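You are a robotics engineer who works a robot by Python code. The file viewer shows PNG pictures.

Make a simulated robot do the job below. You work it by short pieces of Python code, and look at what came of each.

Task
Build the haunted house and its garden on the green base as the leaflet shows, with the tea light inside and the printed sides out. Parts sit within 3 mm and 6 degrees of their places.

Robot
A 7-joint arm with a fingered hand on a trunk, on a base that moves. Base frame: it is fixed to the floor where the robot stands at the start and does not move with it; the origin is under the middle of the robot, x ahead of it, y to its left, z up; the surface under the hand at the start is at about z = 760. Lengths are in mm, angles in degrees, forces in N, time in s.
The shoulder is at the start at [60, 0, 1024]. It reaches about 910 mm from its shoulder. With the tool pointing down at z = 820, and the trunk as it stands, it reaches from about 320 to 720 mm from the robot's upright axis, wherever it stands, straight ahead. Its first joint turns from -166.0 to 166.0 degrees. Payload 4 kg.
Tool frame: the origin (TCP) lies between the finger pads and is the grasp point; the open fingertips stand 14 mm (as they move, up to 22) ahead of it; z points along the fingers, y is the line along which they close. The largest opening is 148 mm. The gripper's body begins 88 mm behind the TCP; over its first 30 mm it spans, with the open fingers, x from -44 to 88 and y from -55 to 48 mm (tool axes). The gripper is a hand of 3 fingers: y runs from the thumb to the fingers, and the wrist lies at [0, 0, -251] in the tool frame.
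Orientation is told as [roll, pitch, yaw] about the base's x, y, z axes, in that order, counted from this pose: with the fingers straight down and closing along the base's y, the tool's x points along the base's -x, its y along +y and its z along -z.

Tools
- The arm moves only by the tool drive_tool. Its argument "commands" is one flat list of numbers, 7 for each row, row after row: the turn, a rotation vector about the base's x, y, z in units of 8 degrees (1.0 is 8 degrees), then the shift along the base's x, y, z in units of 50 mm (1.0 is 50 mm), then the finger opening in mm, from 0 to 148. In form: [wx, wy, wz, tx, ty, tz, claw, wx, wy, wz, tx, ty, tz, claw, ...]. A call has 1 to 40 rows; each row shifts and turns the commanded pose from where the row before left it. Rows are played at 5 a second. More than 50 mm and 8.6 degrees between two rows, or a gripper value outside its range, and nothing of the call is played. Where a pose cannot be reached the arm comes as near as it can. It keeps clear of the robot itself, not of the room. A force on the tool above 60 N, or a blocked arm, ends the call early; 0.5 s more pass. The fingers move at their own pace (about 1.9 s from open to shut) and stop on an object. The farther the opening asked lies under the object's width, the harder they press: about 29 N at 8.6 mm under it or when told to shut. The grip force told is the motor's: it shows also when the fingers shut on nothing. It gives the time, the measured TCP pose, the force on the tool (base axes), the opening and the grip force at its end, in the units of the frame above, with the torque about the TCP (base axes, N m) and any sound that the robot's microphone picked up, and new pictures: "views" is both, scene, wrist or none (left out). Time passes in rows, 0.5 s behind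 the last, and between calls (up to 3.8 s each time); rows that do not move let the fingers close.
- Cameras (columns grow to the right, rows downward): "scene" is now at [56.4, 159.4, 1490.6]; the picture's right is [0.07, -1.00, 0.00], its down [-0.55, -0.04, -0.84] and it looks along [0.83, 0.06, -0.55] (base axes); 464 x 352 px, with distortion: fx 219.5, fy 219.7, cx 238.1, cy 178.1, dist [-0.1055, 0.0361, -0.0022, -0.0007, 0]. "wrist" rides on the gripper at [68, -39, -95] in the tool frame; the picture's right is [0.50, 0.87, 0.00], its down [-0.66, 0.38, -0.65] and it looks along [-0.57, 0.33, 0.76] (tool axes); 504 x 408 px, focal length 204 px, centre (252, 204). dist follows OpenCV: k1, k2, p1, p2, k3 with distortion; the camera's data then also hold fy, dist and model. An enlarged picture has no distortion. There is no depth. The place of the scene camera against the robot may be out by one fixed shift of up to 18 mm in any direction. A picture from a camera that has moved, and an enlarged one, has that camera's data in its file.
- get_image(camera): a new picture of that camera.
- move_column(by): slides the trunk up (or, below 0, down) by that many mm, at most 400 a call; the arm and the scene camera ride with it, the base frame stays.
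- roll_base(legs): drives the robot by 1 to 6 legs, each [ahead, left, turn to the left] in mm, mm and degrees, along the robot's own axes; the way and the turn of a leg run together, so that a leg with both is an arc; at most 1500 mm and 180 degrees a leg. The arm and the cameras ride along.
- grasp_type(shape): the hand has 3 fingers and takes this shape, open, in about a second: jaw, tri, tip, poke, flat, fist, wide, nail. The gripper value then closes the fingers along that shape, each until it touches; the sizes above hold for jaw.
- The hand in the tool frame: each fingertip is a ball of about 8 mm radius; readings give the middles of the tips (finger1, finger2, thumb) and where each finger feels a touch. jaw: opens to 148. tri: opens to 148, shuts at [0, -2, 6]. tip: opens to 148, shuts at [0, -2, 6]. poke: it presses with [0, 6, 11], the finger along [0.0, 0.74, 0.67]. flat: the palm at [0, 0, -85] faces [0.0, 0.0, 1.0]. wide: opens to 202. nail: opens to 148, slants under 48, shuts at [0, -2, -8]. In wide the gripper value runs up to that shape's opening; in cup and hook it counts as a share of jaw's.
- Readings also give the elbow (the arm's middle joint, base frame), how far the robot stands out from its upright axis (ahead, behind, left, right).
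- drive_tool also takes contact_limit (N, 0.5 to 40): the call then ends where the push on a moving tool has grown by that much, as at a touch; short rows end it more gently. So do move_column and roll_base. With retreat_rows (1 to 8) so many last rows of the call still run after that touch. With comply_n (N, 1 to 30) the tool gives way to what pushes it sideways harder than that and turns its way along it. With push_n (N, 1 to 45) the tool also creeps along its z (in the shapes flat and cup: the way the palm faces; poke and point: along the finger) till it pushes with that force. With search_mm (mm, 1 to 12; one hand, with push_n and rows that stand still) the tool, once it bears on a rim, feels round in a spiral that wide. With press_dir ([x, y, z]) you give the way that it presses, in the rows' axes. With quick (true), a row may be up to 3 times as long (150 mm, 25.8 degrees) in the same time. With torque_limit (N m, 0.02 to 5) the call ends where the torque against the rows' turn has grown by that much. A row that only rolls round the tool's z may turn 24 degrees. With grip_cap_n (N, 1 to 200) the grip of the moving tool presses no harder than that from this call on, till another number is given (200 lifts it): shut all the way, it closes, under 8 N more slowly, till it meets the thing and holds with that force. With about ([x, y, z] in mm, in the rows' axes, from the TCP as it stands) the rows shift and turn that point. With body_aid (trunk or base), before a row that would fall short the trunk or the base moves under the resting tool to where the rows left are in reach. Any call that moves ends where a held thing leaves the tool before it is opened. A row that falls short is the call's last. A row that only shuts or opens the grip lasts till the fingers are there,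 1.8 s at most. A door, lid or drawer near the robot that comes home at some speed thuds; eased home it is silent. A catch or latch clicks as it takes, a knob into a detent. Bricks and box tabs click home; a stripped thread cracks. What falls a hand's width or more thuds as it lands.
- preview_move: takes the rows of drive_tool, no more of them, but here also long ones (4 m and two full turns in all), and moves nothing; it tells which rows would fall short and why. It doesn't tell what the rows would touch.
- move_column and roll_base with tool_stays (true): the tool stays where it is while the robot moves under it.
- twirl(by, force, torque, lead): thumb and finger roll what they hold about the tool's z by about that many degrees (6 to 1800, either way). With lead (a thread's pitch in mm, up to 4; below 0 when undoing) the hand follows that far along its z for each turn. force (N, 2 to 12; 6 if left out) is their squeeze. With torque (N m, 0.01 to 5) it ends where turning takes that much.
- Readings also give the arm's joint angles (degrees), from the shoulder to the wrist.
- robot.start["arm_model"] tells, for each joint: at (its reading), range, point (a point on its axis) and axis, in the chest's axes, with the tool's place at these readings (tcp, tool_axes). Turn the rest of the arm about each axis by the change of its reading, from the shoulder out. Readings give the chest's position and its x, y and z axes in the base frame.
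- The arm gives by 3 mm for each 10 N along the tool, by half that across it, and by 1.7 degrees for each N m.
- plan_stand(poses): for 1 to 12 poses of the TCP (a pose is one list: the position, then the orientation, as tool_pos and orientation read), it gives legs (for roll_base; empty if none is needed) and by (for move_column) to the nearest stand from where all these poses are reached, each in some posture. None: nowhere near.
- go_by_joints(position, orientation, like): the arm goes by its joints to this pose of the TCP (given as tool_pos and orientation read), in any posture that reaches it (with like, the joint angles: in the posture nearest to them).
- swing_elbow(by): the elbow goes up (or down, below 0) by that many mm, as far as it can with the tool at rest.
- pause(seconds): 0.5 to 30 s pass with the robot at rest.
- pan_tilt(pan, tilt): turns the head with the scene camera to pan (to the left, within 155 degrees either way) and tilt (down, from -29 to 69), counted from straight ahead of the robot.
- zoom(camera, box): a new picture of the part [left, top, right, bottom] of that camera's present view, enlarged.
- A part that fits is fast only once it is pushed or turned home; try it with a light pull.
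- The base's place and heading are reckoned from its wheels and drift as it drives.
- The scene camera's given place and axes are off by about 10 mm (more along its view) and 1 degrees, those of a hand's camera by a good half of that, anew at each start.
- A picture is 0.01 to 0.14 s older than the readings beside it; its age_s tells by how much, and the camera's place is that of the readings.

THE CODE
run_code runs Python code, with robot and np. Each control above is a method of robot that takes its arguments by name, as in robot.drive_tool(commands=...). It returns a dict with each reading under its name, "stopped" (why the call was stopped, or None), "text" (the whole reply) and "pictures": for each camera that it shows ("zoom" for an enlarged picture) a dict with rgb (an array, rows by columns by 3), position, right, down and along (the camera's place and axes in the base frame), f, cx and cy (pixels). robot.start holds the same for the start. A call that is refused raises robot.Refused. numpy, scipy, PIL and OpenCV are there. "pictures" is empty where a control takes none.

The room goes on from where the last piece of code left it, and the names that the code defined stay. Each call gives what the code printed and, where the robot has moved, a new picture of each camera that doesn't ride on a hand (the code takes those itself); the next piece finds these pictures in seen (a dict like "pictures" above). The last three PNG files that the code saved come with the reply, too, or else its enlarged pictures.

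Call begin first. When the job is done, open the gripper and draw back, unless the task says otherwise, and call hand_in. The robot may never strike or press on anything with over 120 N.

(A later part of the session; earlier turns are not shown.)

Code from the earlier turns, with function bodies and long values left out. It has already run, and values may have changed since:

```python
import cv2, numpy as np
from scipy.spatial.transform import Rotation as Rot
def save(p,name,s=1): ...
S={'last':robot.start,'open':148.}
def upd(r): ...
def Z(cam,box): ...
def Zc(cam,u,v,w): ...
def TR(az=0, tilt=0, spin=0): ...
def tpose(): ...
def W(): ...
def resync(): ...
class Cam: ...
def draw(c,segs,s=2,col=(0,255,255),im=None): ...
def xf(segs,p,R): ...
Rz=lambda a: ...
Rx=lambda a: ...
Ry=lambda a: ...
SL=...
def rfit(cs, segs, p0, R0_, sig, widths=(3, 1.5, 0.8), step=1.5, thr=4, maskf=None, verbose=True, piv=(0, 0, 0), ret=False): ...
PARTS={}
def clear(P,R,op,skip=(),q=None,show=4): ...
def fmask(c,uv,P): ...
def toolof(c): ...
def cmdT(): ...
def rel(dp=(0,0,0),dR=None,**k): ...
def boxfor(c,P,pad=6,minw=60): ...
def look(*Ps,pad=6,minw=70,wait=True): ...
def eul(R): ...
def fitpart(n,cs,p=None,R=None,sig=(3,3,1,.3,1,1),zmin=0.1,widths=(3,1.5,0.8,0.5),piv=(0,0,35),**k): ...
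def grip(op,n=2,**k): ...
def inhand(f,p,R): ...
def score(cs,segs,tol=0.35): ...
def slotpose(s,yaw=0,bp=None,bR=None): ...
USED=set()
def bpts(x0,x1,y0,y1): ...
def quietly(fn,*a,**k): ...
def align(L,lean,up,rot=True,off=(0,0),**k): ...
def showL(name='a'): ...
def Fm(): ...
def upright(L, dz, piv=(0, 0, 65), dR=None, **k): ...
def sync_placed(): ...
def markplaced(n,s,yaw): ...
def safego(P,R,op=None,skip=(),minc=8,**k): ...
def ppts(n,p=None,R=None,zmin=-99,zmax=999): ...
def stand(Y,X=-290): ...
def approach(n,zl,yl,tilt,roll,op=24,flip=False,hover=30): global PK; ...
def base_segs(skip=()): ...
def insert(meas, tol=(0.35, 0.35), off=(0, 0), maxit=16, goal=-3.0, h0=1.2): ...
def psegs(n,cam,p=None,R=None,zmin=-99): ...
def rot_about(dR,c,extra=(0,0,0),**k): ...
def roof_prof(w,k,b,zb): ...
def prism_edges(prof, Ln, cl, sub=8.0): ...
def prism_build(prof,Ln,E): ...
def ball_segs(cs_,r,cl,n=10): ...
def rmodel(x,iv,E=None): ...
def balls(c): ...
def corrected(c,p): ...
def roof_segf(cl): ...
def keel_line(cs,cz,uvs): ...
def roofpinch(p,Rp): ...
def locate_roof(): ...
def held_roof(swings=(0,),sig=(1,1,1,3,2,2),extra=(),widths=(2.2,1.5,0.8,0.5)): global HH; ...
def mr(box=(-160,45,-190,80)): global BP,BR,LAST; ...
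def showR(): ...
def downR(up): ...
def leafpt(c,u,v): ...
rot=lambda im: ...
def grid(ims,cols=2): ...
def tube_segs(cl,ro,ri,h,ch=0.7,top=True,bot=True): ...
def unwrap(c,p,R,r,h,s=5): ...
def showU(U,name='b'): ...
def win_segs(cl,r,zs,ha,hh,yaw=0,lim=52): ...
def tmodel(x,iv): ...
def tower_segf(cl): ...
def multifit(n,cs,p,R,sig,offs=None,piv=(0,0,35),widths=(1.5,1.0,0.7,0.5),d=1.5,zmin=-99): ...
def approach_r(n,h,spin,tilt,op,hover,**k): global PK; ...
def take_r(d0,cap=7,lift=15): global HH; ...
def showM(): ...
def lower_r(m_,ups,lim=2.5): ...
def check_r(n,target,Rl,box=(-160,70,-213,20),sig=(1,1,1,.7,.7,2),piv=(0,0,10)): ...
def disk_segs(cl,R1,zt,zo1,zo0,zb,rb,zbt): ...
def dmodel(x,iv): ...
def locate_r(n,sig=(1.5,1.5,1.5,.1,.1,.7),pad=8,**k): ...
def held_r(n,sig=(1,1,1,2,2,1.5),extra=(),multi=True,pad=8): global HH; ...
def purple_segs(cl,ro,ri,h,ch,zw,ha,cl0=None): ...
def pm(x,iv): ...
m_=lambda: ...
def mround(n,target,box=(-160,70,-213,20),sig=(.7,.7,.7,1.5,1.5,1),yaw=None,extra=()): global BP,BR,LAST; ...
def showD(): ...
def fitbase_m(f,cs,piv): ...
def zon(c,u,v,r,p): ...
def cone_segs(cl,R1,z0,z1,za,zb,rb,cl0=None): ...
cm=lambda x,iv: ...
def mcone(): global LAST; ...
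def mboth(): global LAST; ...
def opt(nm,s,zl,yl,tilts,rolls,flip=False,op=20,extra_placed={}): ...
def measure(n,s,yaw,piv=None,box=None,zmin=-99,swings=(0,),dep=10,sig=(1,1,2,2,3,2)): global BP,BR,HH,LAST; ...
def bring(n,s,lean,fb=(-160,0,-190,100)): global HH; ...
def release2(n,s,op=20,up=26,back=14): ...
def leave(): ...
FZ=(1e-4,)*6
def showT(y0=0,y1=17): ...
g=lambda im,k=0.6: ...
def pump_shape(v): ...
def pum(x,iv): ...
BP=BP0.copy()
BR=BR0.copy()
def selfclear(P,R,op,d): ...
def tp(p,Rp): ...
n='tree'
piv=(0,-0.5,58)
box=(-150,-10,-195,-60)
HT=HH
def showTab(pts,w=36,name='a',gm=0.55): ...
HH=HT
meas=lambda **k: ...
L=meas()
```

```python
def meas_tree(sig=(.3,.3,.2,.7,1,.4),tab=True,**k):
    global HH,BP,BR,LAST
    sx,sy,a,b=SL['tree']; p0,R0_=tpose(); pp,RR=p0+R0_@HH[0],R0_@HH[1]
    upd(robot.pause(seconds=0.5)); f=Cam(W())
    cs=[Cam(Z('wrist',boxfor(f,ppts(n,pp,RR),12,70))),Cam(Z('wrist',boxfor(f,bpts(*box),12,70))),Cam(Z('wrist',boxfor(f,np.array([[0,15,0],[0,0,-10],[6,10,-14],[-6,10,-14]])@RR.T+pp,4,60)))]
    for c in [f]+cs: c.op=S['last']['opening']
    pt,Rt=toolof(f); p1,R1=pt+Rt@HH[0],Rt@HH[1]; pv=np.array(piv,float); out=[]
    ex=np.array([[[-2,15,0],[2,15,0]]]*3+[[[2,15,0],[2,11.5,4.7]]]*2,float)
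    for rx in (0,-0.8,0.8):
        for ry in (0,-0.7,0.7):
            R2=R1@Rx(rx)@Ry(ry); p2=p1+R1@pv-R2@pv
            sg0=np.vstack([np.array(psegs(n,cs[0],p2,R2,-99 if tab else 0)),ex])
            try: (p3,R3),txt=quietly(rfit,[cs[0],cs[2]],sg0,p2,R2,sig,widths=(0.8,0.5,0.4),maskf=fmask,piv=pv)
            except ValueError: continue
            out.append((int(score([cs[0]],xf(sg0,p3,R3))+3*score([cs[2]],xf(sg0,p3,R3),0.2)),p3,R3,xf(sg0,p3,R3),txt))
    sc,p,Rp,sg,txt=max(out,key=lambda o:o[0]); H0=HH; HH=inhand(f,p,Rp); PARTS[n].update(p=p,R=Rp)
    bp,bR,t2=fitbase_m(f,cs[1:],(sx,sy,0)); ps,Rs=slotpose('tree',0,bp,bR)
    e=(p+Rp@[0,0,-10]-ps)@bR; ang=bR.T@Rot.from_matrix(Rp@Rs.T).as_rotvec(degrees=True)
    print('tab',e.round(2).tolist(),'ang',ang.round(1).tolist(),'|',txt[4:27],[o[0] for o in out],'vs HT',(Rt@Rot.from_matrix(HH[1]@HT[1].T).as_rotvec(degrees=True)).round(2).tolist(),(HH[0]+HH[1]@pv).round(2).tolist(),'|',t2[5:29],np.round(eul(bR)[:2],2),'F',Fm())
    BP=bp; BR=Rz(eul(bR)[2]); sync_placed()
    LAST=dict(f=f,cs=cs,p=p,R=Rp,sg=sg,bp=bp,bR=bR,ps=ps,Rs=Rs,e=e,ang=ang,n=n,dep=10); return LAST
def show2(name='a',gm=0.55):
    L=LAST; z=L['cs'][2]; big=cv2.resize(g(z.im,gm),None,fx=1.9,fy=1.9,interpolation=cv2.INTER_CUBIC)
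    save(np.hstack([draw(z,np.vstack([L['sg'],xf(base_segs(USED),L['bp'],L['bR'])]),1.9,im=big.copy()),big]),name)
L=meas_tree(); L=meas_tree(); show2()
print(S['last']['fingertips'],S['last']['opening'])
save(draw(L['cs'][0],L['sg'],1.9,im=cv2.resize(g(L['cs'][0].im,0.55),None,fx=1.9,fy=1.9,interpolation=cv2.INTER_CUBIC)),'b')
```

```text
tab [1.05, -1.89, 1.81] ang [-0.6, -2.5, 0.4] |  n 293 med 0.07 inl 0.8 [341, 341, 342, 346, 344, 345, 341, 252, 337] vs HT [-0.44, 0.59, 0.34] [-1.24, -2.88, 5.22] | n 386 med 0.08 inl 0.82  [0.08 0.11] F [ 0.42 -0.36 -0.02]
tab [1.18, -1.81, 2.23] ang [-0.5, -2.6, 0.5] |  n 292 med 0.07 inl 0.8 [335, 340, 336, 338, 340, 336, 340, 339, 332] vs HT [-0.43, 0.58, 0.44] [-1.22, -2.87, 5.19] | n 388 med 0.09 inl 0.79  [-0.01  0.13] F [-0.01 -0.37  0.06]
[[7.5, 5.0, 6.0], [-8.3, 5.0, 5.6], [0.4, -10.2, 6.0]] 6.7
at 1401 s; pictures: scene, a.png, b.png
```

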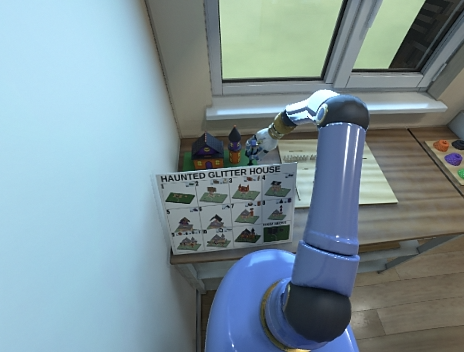

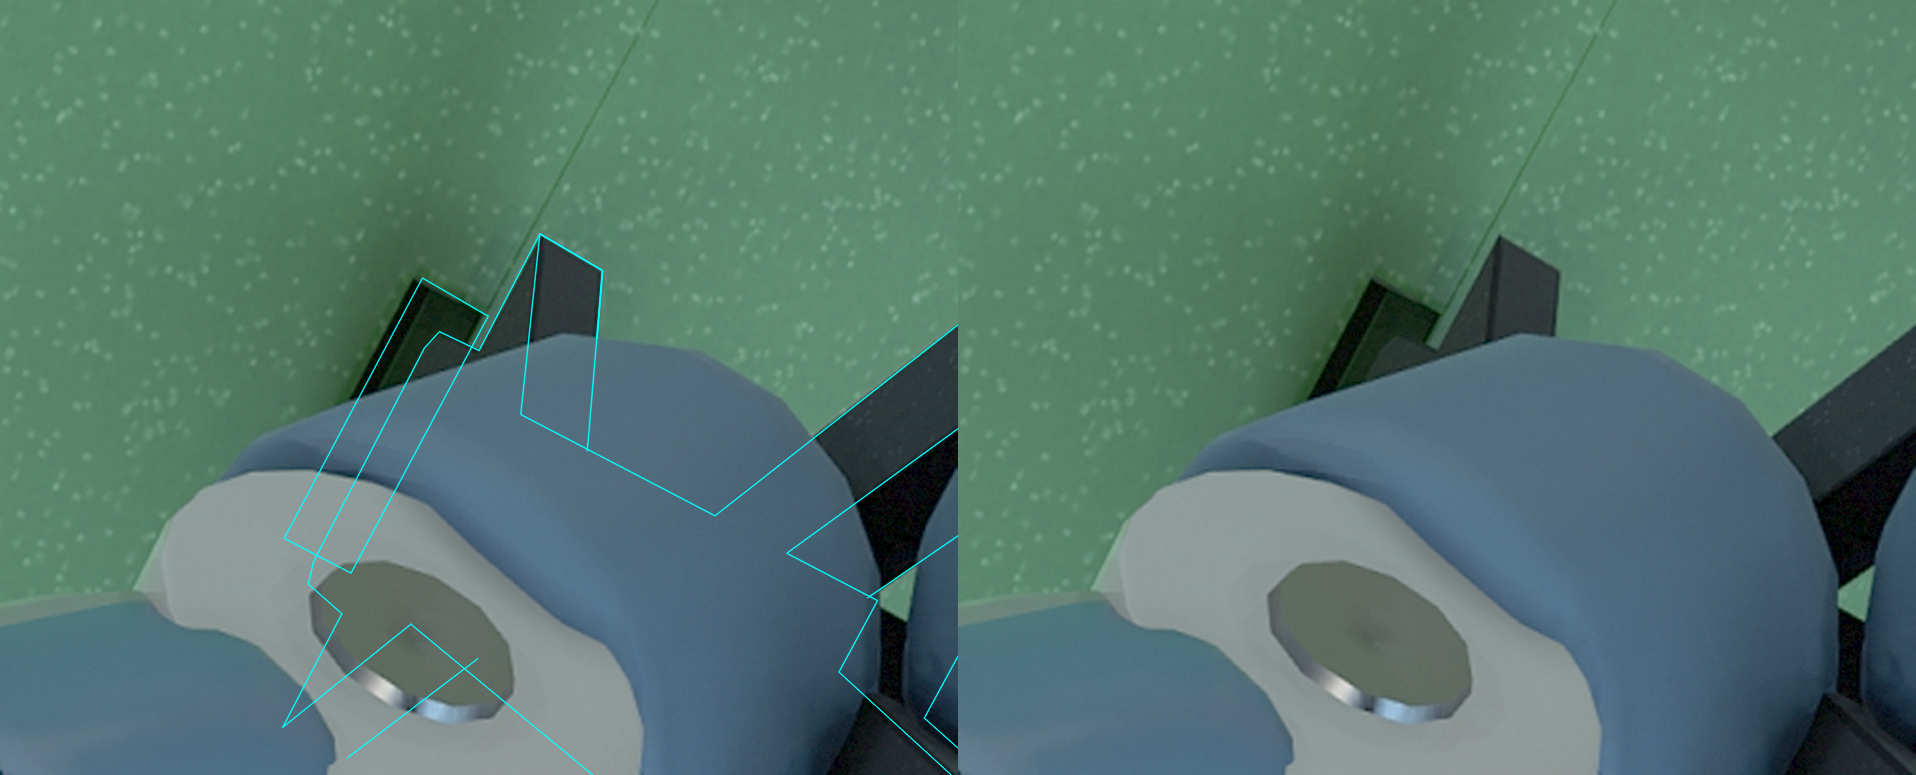

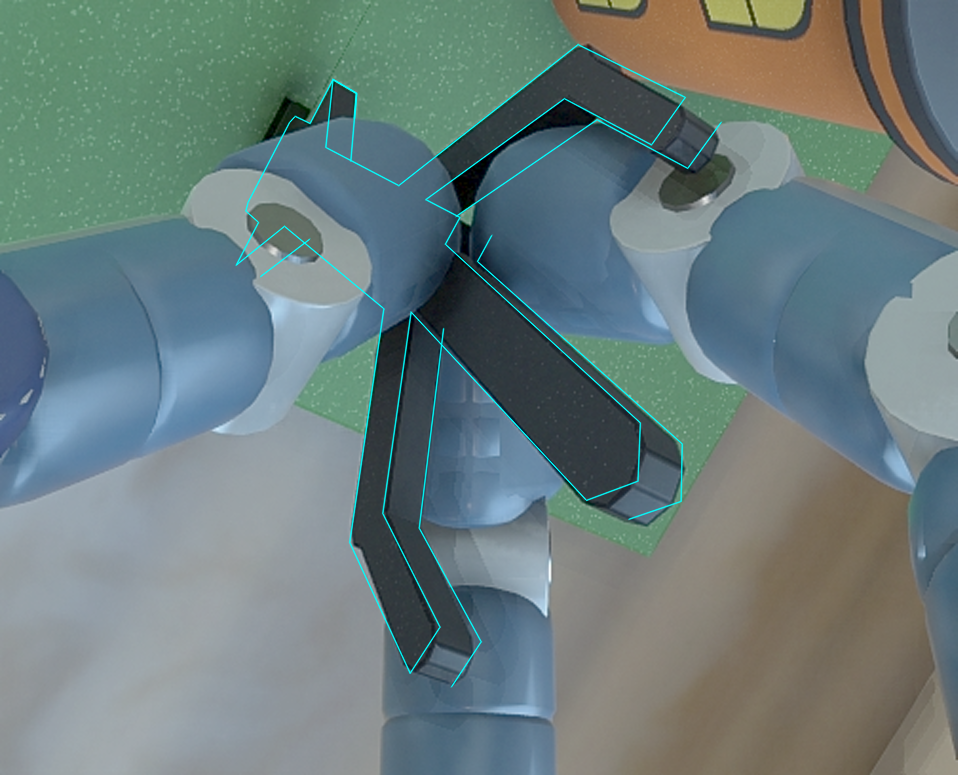

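```python
meas=meas_tree
ok=insert(meas,tol=(.45,.9),off=(-.15,0),maxit=8)
show2(); print(tpose()[0],cmdT()[0])
```

```text
tab [-0.27, -0.06, 0.96] ang [-0.2, -2.5, 0.5] |  n 295 med 0.09 inl 0.8 [304, 301, 324, 301, 300, 300, 316, 320, 310] vs HT [-0.24, 0.7, 0.48] [-1.16, -2.84, 5.21] | n 379 med 0.07 inl 0.82  [0.06 0.11] F [-0.09  0.17 -0.61]
tab [-0.32, -0.1, -0.93] ang [-0.1, -2.3, 0.4] |  n 295 med 0.09 inl 0.9 [335, 330, 334, 332, 333, 329, 288, 283, 333] vs HT [-0.37, 0.66, 0.5] [-1.21, -2.86, 5.17] | n 422 med 0.12 inl 0.80  [-0.25 -0.05] F [-0.05  0.2   0.12]
tab [-0.37, -0.13, -2.6] ang [-0.3, -2.6, 0.5] |  n 292 med 0.09 inl 0.8 [320, 321, 325, 325, 323, 325, 325, 325, 325] vs HT [-0.41, 0.62, 0.52] [-1.21, -2.85, 5.17] | n 380 med 0.08 inl 0.85  [0.08 0.17] F [-0.06  0.17 -0.16]
tab [0.13, 0.04, -3.53] ang [-0.1, -2.3, 0.5] |  n 300 med 0.09 inl 0.8 [335, 335, 335, 335, 335, 329, 336, 333, 335] vs HT [-0.41, 0.7, 0.52] [-1.2, -2.87, 5.15] | n 425 med 0.10 inl 0.80  [-0.3  -0.04] F [ 0.24 -0.11 -0.11]
IN
[ 353.29 -346.5   849.1 ] [ 352.59 -345.31  850.4 ]
at 1406 s; pictures: scene, a.png
```

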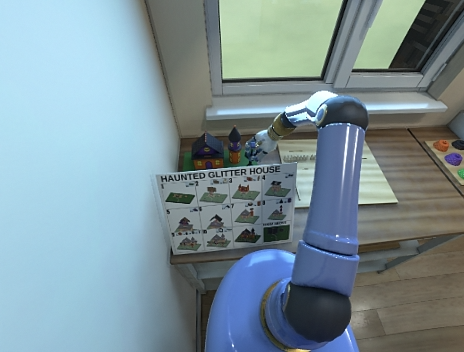

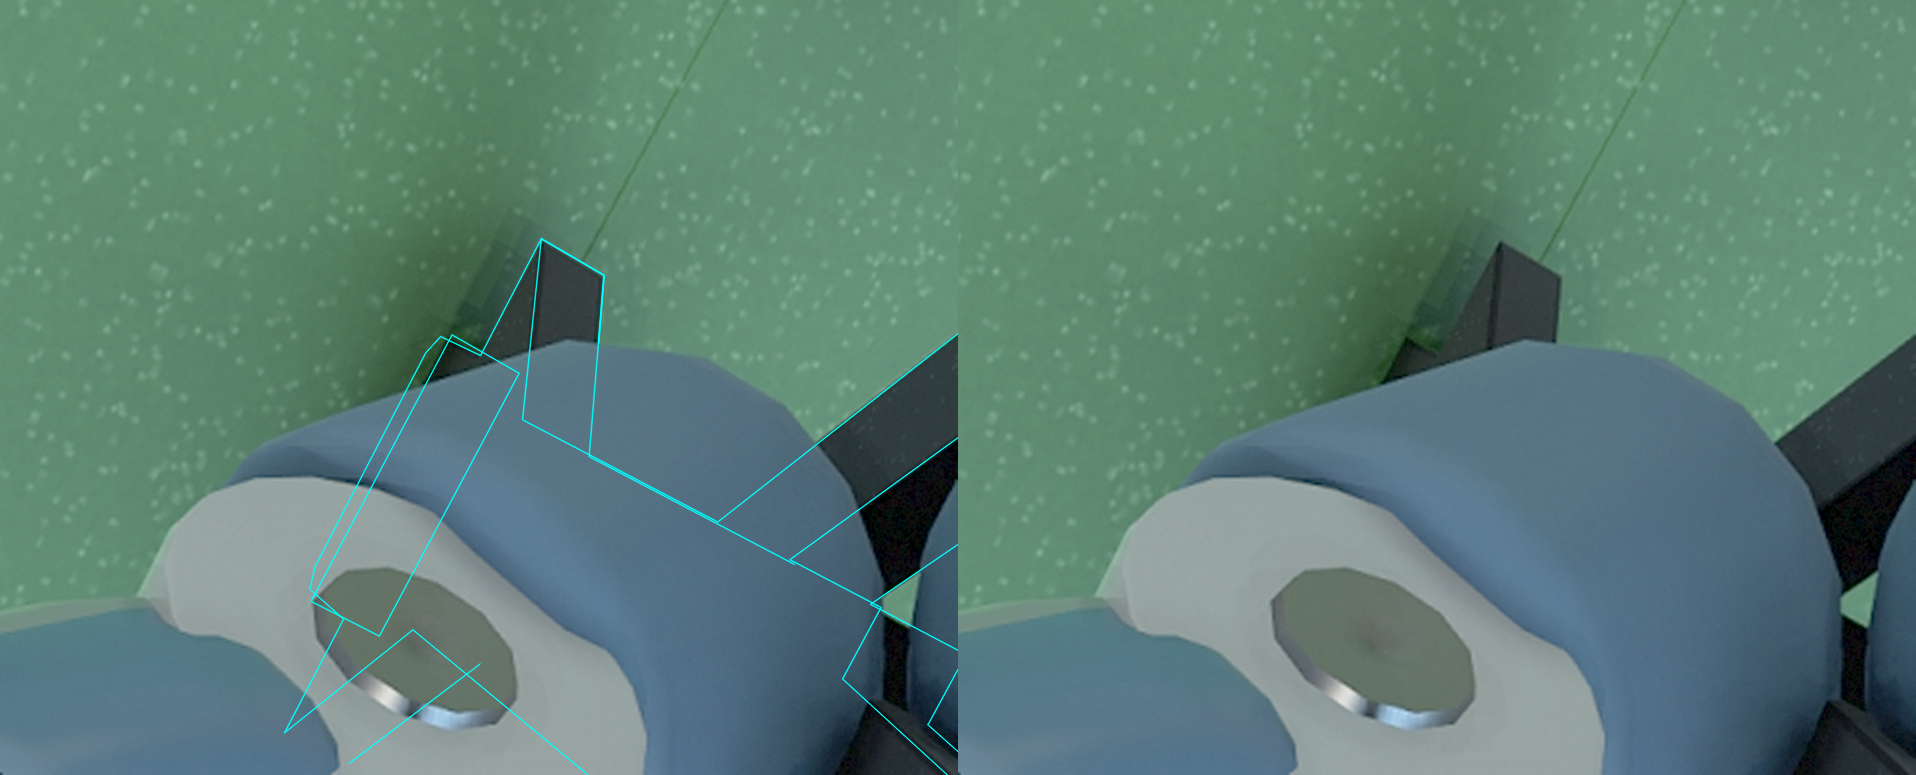

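```python
upright(LAST,1.5,piv=piv,dR=Ry(2.2),contact_limit=4); L=meas(tab=False)
d=L['e'][2]+10
r=rel([0,0,-(d+2.0)],step=0.75,contact_limit=3,quiet=True); print(r['stopped'],r['force'])
L=meas(tab=False); show2(); print(tpose()[0],cmdT()[0],clear(*tpose(),18,[n]))
```

```text
upright [ 2.8  -0.2  -1.58]
tab [-0.22, -0.23, -6.22] ang [-0.3, -0.4, 0.6] |  n 274 med 0.09 inl 0.8 [308, 309, 307, 306, 310, 306, 308, 308, 307] vs HT [-0.5, 0.67, 0.6] [-1.23, -2.86, 5.1] | n 381 med 0.08 inl 0.83  [0.06 0.05] F [-0.11  0.24 -0.33]
t 1409.4 T-pos [ 356.33 -346.52  844.4 ] F [ 0.48 -0.15  2.1 ] Tq [-0.01, -0.01, 0.01] open 6.3 grip 7.5 stop stopped in row 8: the force on the tool changed by as much as was asked; the commanded pose now lies on the row's line, as far along as the tool got {'touch': [[4.3, 0.0, 8.7], [-6.9, -1.2, 4.2], [-0.9, -5.1, 6.5]]}
stopped in row 8: the force on the tool changed by as much as was asked; the commanded pose now lies on the row's line, as far along as the tool got [0.0, -0.5, 2.1]
tab [-0.54, 0.05, -9.81] ang [-0.3, -0.9, 0.7] |  n 286 med 0.09 inl 0.8 [324, 322, 326, 332, 327, 329, 329, 326, 328] vs HT [-0.43, 0.2, 0.71] [-1.09, -3.27, 5.14] | n 379 med 0.08 inl 0.83  [0.09 0.11] F [-0.09  0.02  1.62]
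[ 356.3  -346.61  844.5 ] [ 356.33 -346.52  844.4 ] [(12.3, 'disk', 4), (18.2, 'cone', 5), (19.0, 'tower', 4), (21.0, 'purple', 5)]
at 1410 s; pictures: scene, a.png
```

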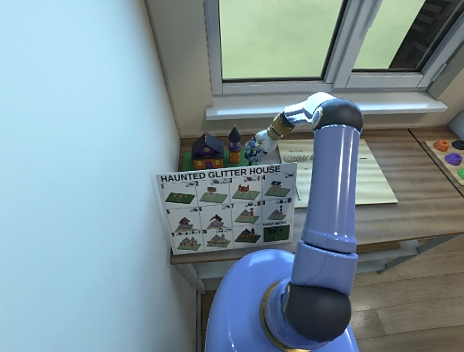

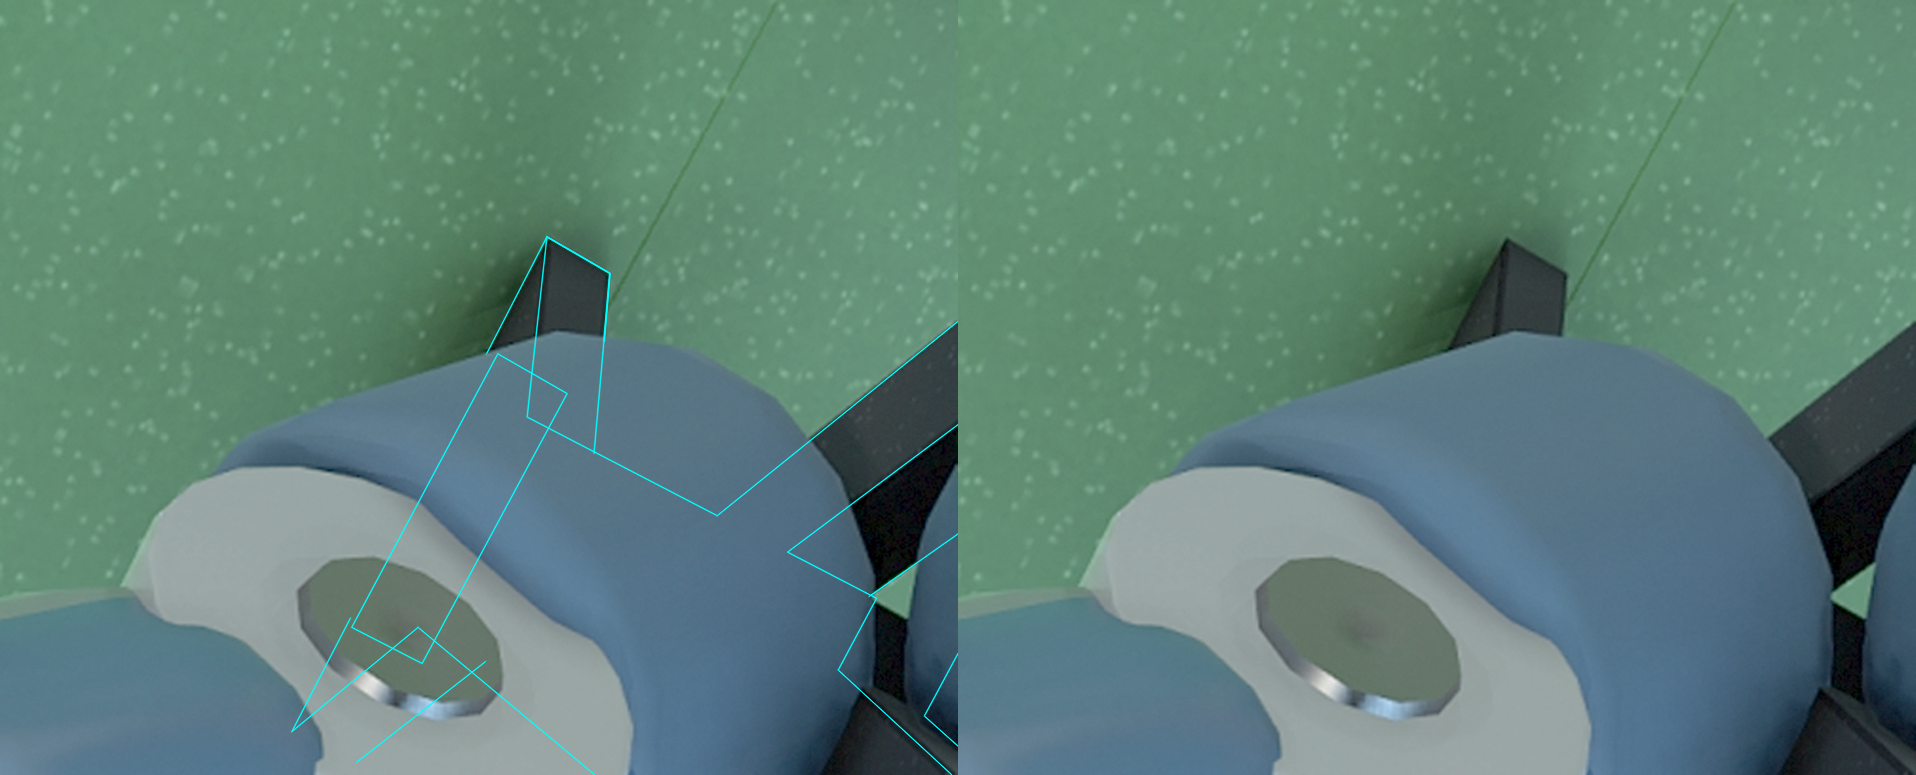

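```python
P,R=cmdT(); c=L['p']+L['R']@np.array(piv)
for op in (18,22,26):
  for a in (0,-11):
    P2=c+Rz(a)@(P-c); R2=Rz(a)@R
    o=[]
    for s_ in (0,15,30,45,60,75):
        o.append(clear(P2+s_*np.array([0,-0.3,0.95]),R2,op,[],show=2))
    print(op,a,o)
print(eul(R), P-c)
```

```text
18 0 [[(1.2, 'tree', 3), (12.2, 'disk', 4)], [(2.9, 'tree', 0), (19.9, 'cone', 5)], [(1.8, 'tree', 3), (24.7, 'cone', 5)], [(1.8, 'tree', 3), (28.6, 'cone', 4)], [(10.1, 'tree', 0), (32.7, 'cone', 4)], [(21.3, 'tree', 0), (39.7, 'cone', 4)]]
18 -11 [[(2.8, 'tree', 0), (13.3, 'disk', 4)], [(1.6, 'tree', 6), (21.4, 'disk', 4)], [(1.7, 'tree', 6), (26.6, 'cone', 4)], [(1.9, 'tree', 6), (30.2, 'cone', 4)], [(8.4, 'tree', 0), (34.4, 'cone', 4)], [(19.7, 'tree', 0), (41.4, 'cone', 4)]]
22 0 [[(1.8, 'tree', 3), (10.7, 'disk', 4)], [(4.5, 'tree', 3), (19.1, 'cone', 5)], [(3.3, 'tree', 3), (23.4, 'cone', 4)], [(3.3, 'tree', 3), (27.0, 'cone', 4)], [(11.2, 'tree', 0), (31.2, 'cone', 4)], [(22.0, 'tree', 0), (38.5, 'cone', 4)]]
22 -11 [[(4.8, 'tree', 0), (11.8, 'disk', 4)], [(2.9, 'tree', 6), (20.6, 'disk', 4)], [(2.6, 'tree', 6), (25.3, 'cone', 4)], [(3.1, 'tree', 6), (28.6, 'cone', 4)], [(9.4, 'tree', 0), (33.0, 'cone', 4)], [(20.1, 'tree', 0), (40.3, 'cone', 4)]]
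26 0 [[(2.4, 'tree', 3), (9.3, 'disk', 4)], [(4.3, 'tree', 3), (18.3, 'cone', 5)], [(4.8, 'tree', 3), (22.1, 'cone', 4)], [(4.9, 'tree', 3), (25.3, 'cone', 4)], [(12.5, 'tree', 0), (29.7, 'cone', 4)], [(22.7, 'tree', 0), (37.5, 'cone', 4)]]
26 -11 [[(5.9, 'tree', 3), (10.4, 'disk', 4)], [(4.3, 'tree', 6), (19.9, 'disk', 4)], [(3.5, 'tree', 6), (24.1, 'cone', 4)], [(4.5, 'tree', 6), (27.1, 'cone', 4)], [(10.6, 'tree', 0), (31.5, 'cone', 4)], [(20.6, 'tree', 0), (39.3, 'cone', 4)]]
[170.0, -28.7, 98.29] [ 3.17 -2.23  5.91]
at 1410 s; pictures: none, as the robot has not moved
```

```python
rel([0,0,0.4],quiet=True); grip(13,3)
P,R=cmdT(); rot_about(Rz(-7),c,astep=2,step=3,quiet=True); print(clear(*tpose(),13,[]))
grip(26,3); markplaced(n,'tree',0); print(clear(*tpose(),26,[]))
P,R=cmdT(); safego(P+72*np.array([0,-0.3,0.95]),R,minc=2,step=6,contact_limit=3)
P,R=cmdT(); safego(P+[-30,-10,0],R,minc=4,step=10)
s='tree'; sx,sy,a,b=SL[s]; ps,Rs=slotpose(s,0)
f,cs=look(ppts(n,ps,Rs,zmin=0),bpts(-150,0,-195,-60),pad=10)
bp,bR,t2=fitbase_m(f,cs[1:],(sx,sy,0)); ps,Rs=slotpose(s,0,bp,bR)
p,Rp,sg=fitpart(n,cs[:1],ps,Rs,sig=(.6,.6,.6,.5,3,1),zmin=0,piv=(0,0,0),widths=(1.5,1,0.7,0.5))
print('placed',n,((p-ps)@bR).round(2).tolist(),(bR.T@Rot.from_matrix(Rp@Rs.T).as_rotvec(degrees=True)).round(2).tolist(),t2[:29])
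save(np.hstack([draw(f,[],1.6),draw(cs[0],sg,1.6)]),'b')
```

```text
t 1411.6 T-pos [ 356.42 -346.55  844.3 ] F [-0.1   0.35 -0.3 ] Tq [-0.02, 0.01, -0.01] open 12.4 grip 0.0 stop None {}
[(-0.1, 'tree', 0), (15.0, 'disk', 4), (20.8, 'cone', 5), (21.3, 'tower', 4)]
t 1413.9 T-pos [ 356.66 -347.46  844.6 ] F [ 0.4   0.92 -0.4 ] Tq [0.04, 0.03, 0.03] open 26.3 grip 0.1 stop None {}
[(3.5, 'tree', 3), (10.0, 'disk', 4), (17.3, 'cone', 5), (17.5, 'tower', 4)]
 fit n 332 med 0.07 inl 0.83 d [0.07, 0.01, -0.13, 0.02, -0.09, -0.04] sd [0.15, 0.07, 0.38, 0.07, 0.08, 0.17]
placed tree [0.03, 0.34, -0.61] [-0.03, -0.31, -0.24]  fit n 563 med 0.14 inl 0.84
at 1419 s; pictures: scene, b.png
```

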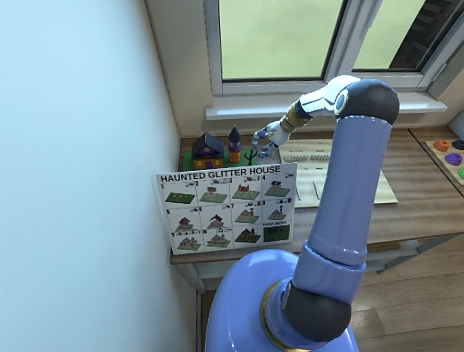

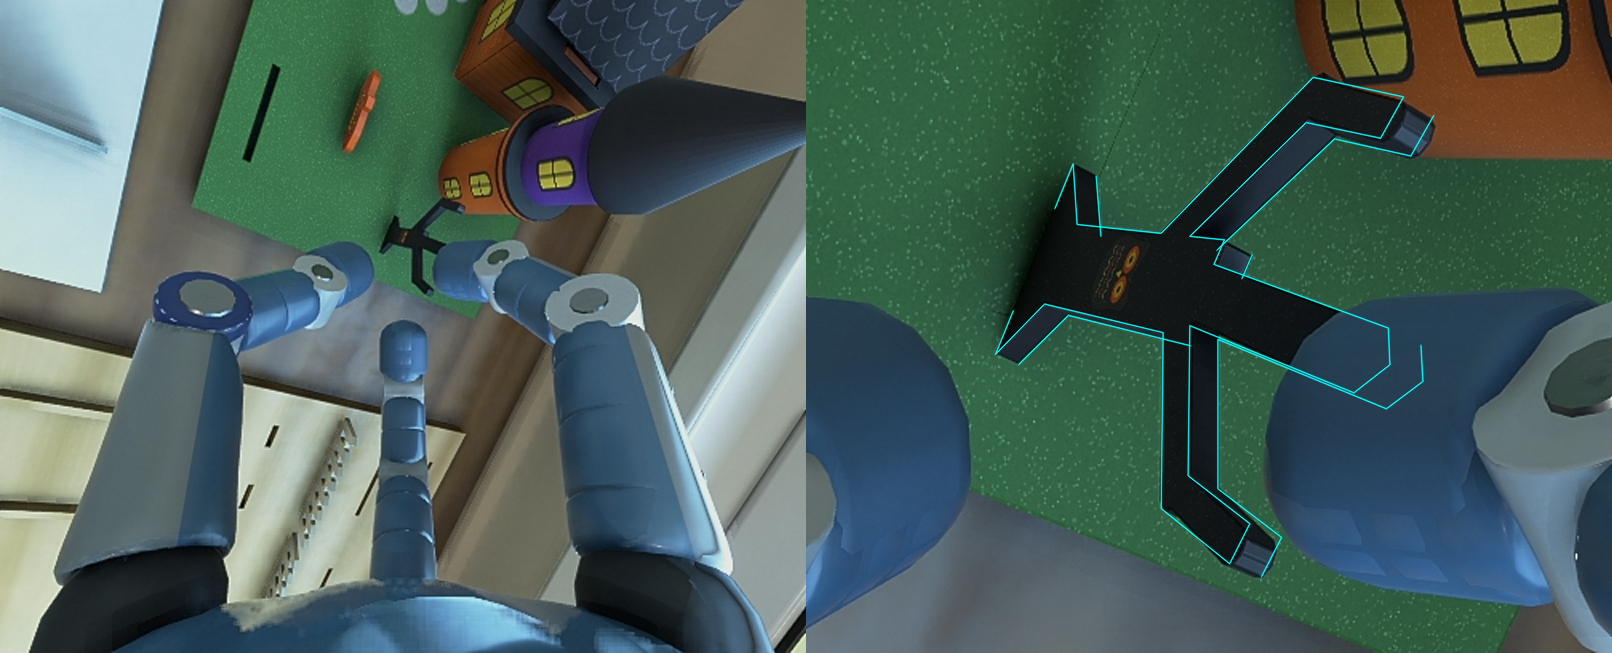

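```python
P,R=cmdT(); safego([295,-400,960],R,step=18,minc=5); safego([295,-400,990],TR(0,3,-90),step=28,op=24)
ims=[Zc('scene',u,v,w)['rgb'] for u,v,w in [(185,240,60),(215,240,56),(247,238,56),(275,235,56)]]
save(grid([cv2.resize(i,None,fx=2,fy=2,interpolation=cv2.INTER_CUBIC) for i in ims]),'a')
for k in ('gate','fen1','fen2'): print(k,PARTS[k]['p'],eul(PARTS[k]['R']),PARTS[k]['poly'],{a:b for a,b in PARTS[k].items() if a not in('p','R','poly')})
opt('gate','gate',55,0,(2,6),(-10,0,10))
opt('fen1','fenL',20,0,(2,6),(0,8,14,20),extra_placed={'gate':'gate'})
opt('fen2','fenR',20,0,(2,6),(-10,0,10),extra_placed={'gate':'gate'})
```

```text
gate [ 375.44 -786.59  775.1 ] [0.0, 0.0, -1.98] [(-22.0, 0), (-22.0, -8.8), (-20.8, -10), (20.8, -10), (22.0, -8.8), (22.0, 0), (31, 0), (31, 54), (0, 66), (-31, 54), (-31, 0)] {'t': 4.0, 'prints': [(array([-17.3,  52.7]), array([-18.09,  54.61])), (array([-18.09,  54.61]), array([-20. ,  55.4])), (array([-20. ,  55.4]), array([-21.91,  54.61])), (array([-21.91,  54.61]), array([-22.7,  52.7])), (array([-22.7,  52.7]), array([-21.91,  50.79])), (array([-21.91,  50.79]), array([-20.,  50.])), (array([-20.,  50.]), array([-18.09,  50.79])), (array([-18.09,  50.79]), array([-17.3,  52.7])), (array([-7.3, 52.7]), array([-8.09, 54.61])), (array([-8.09, 54.61]), array([-10. ,  55.4])), (array([-10. ,  55.4]), array([-11.91,  54.61])), (array([-11.91,  54.61]), array([-12.7,  52.7])), (array([-12.7,  52.7]), array([-11.91,  50.79])), (array([-11.91,  50.79]), array([-10.,  50.])), (array([-10.,  50.]), array([-8.09, 50.79])), (array([-8.09, 50.79]), array([-7.3, 52.7])), (array([ 2.7, 52.7]), array([ 1.91, 54.61])), (array([ 1.91, 54.61]), array([ 0. , 55.4])), (array([ 0. , 55.4]), array([-1.91, 54.61])), (array([-1.91, 54.61]), array([-2.7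, 52.7])), (array([-2.7, 52.7]), array([-1.91, 50.79])), (array([-1.91, 50.79]), array([-0., 50.])), (array([-0., 50.]), array([ 1.91, 50.79])), (array([ 1.91, 50.79]), array([ 2.7, 52.7])), (array([12.7, 52.7]), array([11.91, 54.61])), (array([11.91, 54.61]), array([10. , 55.4])), (array([10. , 55.4]), array([ 8.09, 54.61])), (array([ 8.09, 54.61]), array([ 7.3, 52.7])), (array([ 7.3, 52.7]), array([ 8.09, 50.79])), (array([ 8.09, 50.79]), array([10., 50.])), (array([10., 50.]), array([11.91, 50.79])), (array([11.91, 50.79]), array([12.7, 52.7])), (array([22.7, 52.7]), array([21.91, 54.61])), (array([21.91, 54.61]), array([20. , 55.4])), (array([20. , 55.4]), array([18.09, 54.61])), (array([18.09, 54.61]), array([17.3, 52.7])), (array([17.3, 52.7]), array([18.09, 50.79])), (array([18.09, 50.79]), array([20., 50.])), (array([20., 50.]), array([21.91, 50.79])), (array([21.91, 50.79]), array([22.7, 52.7])), (array([21., 46.]), array([-21.,  46.]))]}
fen1 [ 379.1  -680.91  775.1 ] [0.0, 0.0, -1.98] [(-28.0, 0), (-28.0, -8.8), (-26.8, -10), (26.8, -10), (28.0, -8.8), (28.0, 0), (55, 0), (55.0, 28), (51.0, 34), (47.0, 28), (47.0, 23), (40.42857142857143, 23), (40.42857142857143, 28), (36.42857142857143, 34), (32.42857142857143, 28), (32.42857142857143, 23), (25.85714285714286, 23), (25.857142857142858, 28), (21.857142857142858, 34), (17.857142857142858, 28), (17.857142857142858, 23), (11.285714285714286, 23), (11.285714285714285, 28), (7.285714285714285, 34), (3.2857142857142847, 28), (3.2857142857142847, 23), (-3.2857142857142865, 23), (-3.2857142857142847, 28), (-7.285714285714285, 34), (-11.285714285714285, 28), (-11.285714285714285, 23), (-17.857142857142854, 23), (-17.85714285714286, 28), (-21.85714285714286, 34), (-25.85714285714286, 28), (-25.85714285714286, 23), (-32.42857142857143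, 23), (-32.42857142857143, 28), (-36.42857142857143, 34), (-40.42857142857143, 28), (-40.42857142857143, 23), (-47.0, 23), (-47.0, 28), (-51.0, 34), (-55.0, 28), (-55, 0)] {'t': 4.0, 'prints': []}
fen2 [ 383.39 -556.8   775.1 ] [0.0, 0.0, -1.98] [(-28.0, 0), (-28.0, -8.8), (-26.8, -10), (26.8, -10), (28.0, -8.8), (28.0, 0), (55, 0), (55.0, 28), (51.0, 34), (47.0, 28), (47.0, 23), (40.42857142857143, 23), (40.42857142857143, 28), (36.42857142857143, 34), (32.42857142857143, 28), (32.42857142857143, 23), (25.85714285714286, 23), (25.857142857142858, 28), (21.857142857142858, 34), (17.857142857142858, 28), (17.857142857142858, 23), (11.285714285714286, 23), (11.285714285714285, 28), (7.285714285714285, 34), (3.2857142857142847, 28), (3.2857142857142847, 23), (-3.2857142857142865, 23), (-3.2857142857142847, 28), (-7.285714285714285, 34), (-11.285714285714285, 28), (-11.285714285714285, 23), (-17.857142857142854, 23), (-17.85714285714286, 28), (-21.85714285714286, 34), (-25.85714285714286, 28), (-25.85714285714286, 23), (-32.42857142857143, 23), (-32.42857142857143, 28), (-36.42857142857143, 34), (-40.42857142857143, 28), (-40.42857142857143, 23), (-47.0, 23), (-47.0, 28), (-51.0, 34), (-55.0, 28), (-55, 0)] {'t': 4.0, 'prints': []}
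gate roll -10 pick [(2, 601, (31.6, 'fen1', 4)), (6, 583, (32.1, 'fen1', 4))] | place ext 537 [(11.5, 'leaflet', 2), (20.5, 'cat', 4), (44.7, 'base', 3)]
gate roll 0 pick [(2, 598, (37.0, 'fen1', 4)), (6, 580, (37.7, 'fen1', 3))] | place ext 521 [(11.5, 'leaflet', 2), (23.5, 'cat', 4), (42.8, 'pump', 7)]
gate roll 10 pick [(2, 598, (39.2, 'fen1', 3)), (6, 580, (39.8, 'fen1', 3))] | place ext 509 [(11.4, 'leaflet', 2), (27.1, 'cat', 4), (38.1, 'pump', 7)]
fen1 roll 0 pick [(2, 603, (10.6, 'tray', 0)), (6, 586, (9.5, 'tray', 0))] | place ext 561 [(6.4, 'leaflet', 2), (9.5, 'wall', 11), (11.3, 'cat', 7)]
fen1 roll 8 pick [(2, 603, (9.3, 'tray', 6)), (6, 586, (9.5, 'tray', 0))] | place ext 546 [(6.3, 'leaflet', 2), (8.9, 'cat', 8), (10.3, 'base', 6)]
fen1 roll 14 pick [(2, 605, (7.7, 'tray', 6)), (6, 587, (8.5, 'tray', 6))] | place ext 536 [(6.2, 'leaflet', 2), (7.2, 'cat', 8), (8.7, 'base', 6)]
fen1 roll 20 pick [(2, 608, (6.1, 'tray', 6)), (6, 591, (6.9, 'tray', 6))] | place ext 528 [(6.0, 'leaflet', 2), (7.1, 'base', 6), (7.1, 'cat', 8)]
fen2 roll -10 pick [(2, 611, (8.8, 'tray', 3)), (6, 594, (9.5, 'tray', 0))] | place ext 510 [(5.8, 'leaflet', 2), (9.7, 'base', 3), (14.8, 'pump', 4)]
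fen2 roll 0 pick [(2, 607, (10.6, 'tray', 0)), (6, 590, (9.5, 'tray', 0))] | place ext 502 [(5.9, 'leaflet', 2), (12.4, 'base', 3), (15.4, 'pump', 4)]
fen2 roll 10 pick [(2, 608, (8.8, 'tray', 6)), (6, 590, (9.5, 'tray', 0))] | place ext 499 [(5.8, 'leaflet', 2), (9.7, 'base', 6), (16.3, 'pump', 4)]
at 1421 s; pictures: scene, a.png
```

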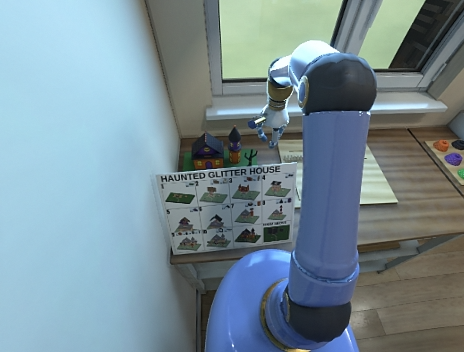

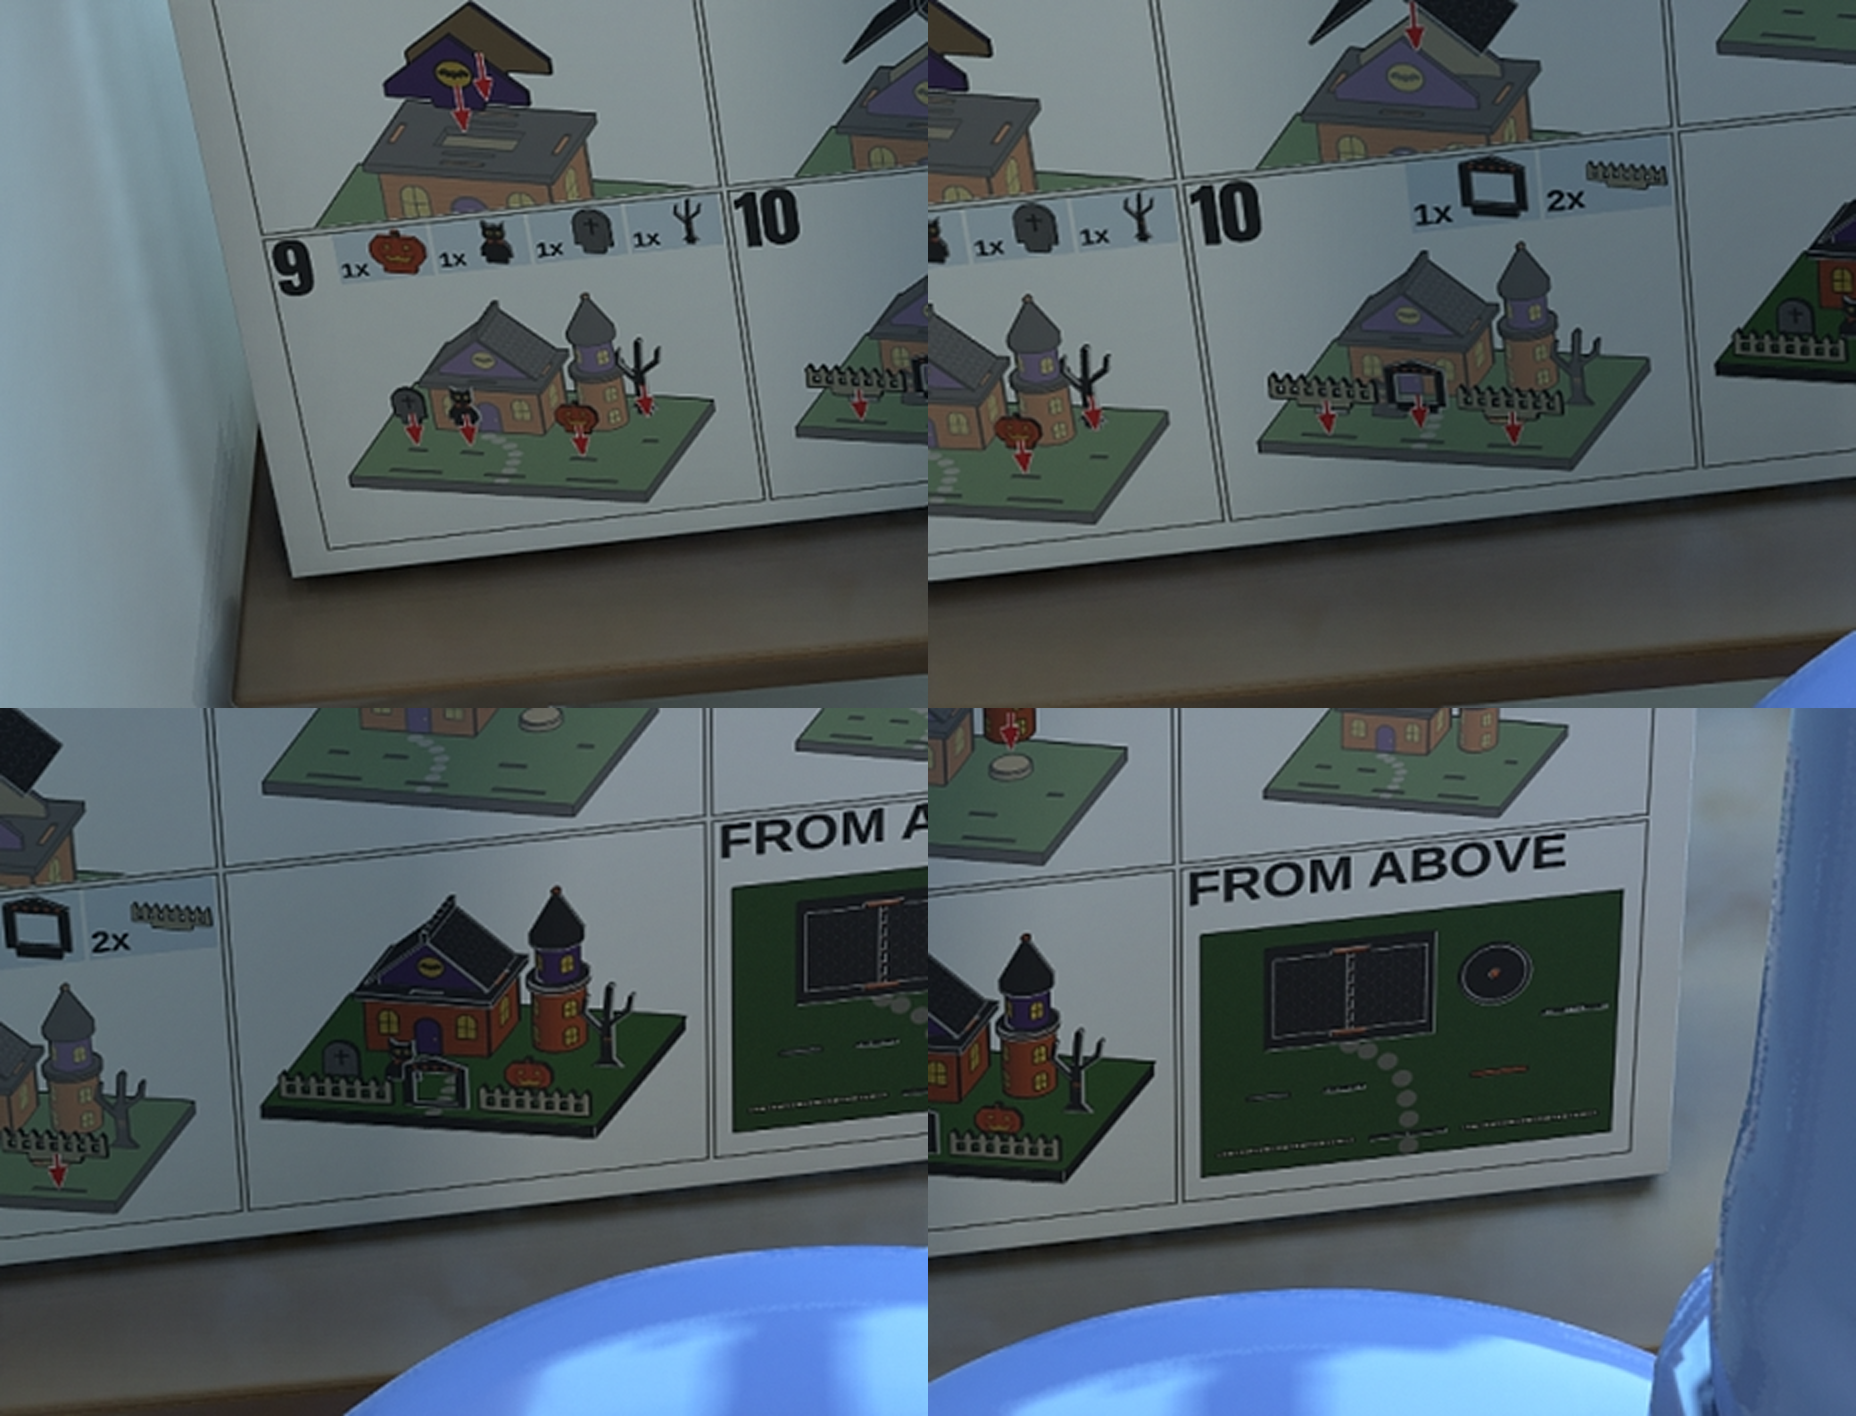

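```python
f=Cam(W()); save(draw(f,[],2.2),'a')
```

```text
at 1421 s; pictures: a.png
```

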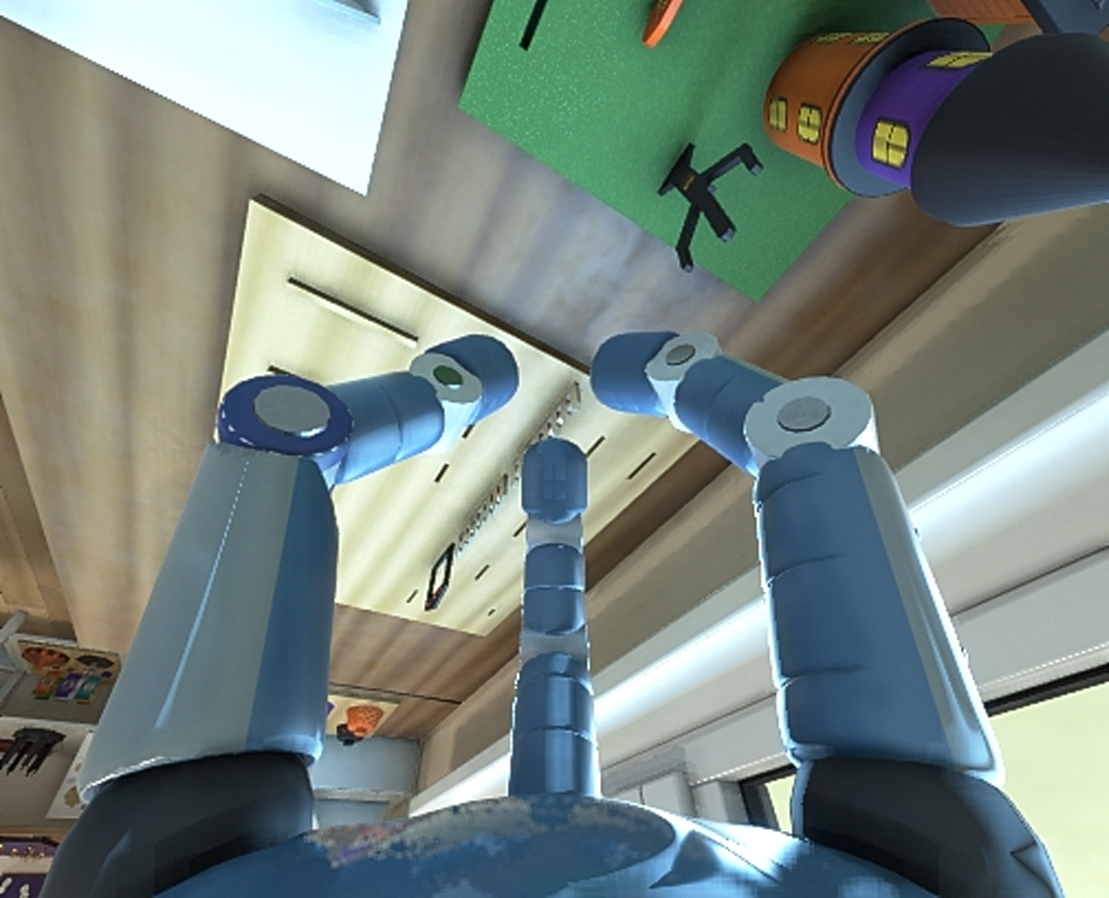

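```python
stand(-786,-295); resync(); n='gate'
approach(n,54,0,2,0,op=24,hover=35)
```

```text
robot (array([-305.35, -377.76]), np.float64(0.18630924770761226)) stop None [629.0, 310.0, 328.0, 295.0] tool [ 276.33 -402.85  990.8 ]
robot (array([-311.51, -784.15]), np.float64(-0.21369075229237922)) stop None [629.0, 310.0, 327.0, 305.0] tool [ 271.65 -813.17  989.  ]
robot (array([-298.13, -786.3 ]), np.float64(0.08630924770761794)) stop None [629.0, 320.0, 328.0, 304.0] tool [ 288.63 -813.21  989.4 ]
gate seen at [ 373.29 -787.91  775.34] [0.13, 0.16, -2.13] off [-2.15 -1.32  0.24]  fit n 220 med 0.04 inl 0.89 d score 213
reanchor [-2.15 -1.32] -0.15 robot (array([-295.98, -786.76]), np.float64(0.2387605748815531))
gate seen at [ 375.5  -786.55  775.37] [0.18, 0.14, -1.98] off [0.05 0.03 0.27]  fit n 219 med 0.05 inl 0.91 d score 214
 servo [ -2.8   -2.53 -35.73] [0.16, -0.2, -0.04]
t 1432.2 T-pos [ 377.86 -787.8   835.2 ] F [0.16 0.16 0.  ] Tq [0.0, 0.0, 0.0] open 23.7 grip 0.2 stop None {}
gate seen at [ 376.47 -786.13  775.9 ] [0.09, 0.1, -1.99] off [1.02 0.46 0.8 ]  fit n 293 med 0.06 inl 0.97 d score 290
 left [-0.45  1.15  1.24]
 servo [-0.45  1.15  1.24] [0.02, 0.15, -0.05]
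gate seen at [ 376.04 -785.4   775.12] [0.21, 0.13, -1.91] off [0.59 1.19 0.02]  fit n 294 med 0.06 inl 0.96 d score 285
 left [0.31 0.18 0.54]
at 1434 s; pictures: scene, a.png
```

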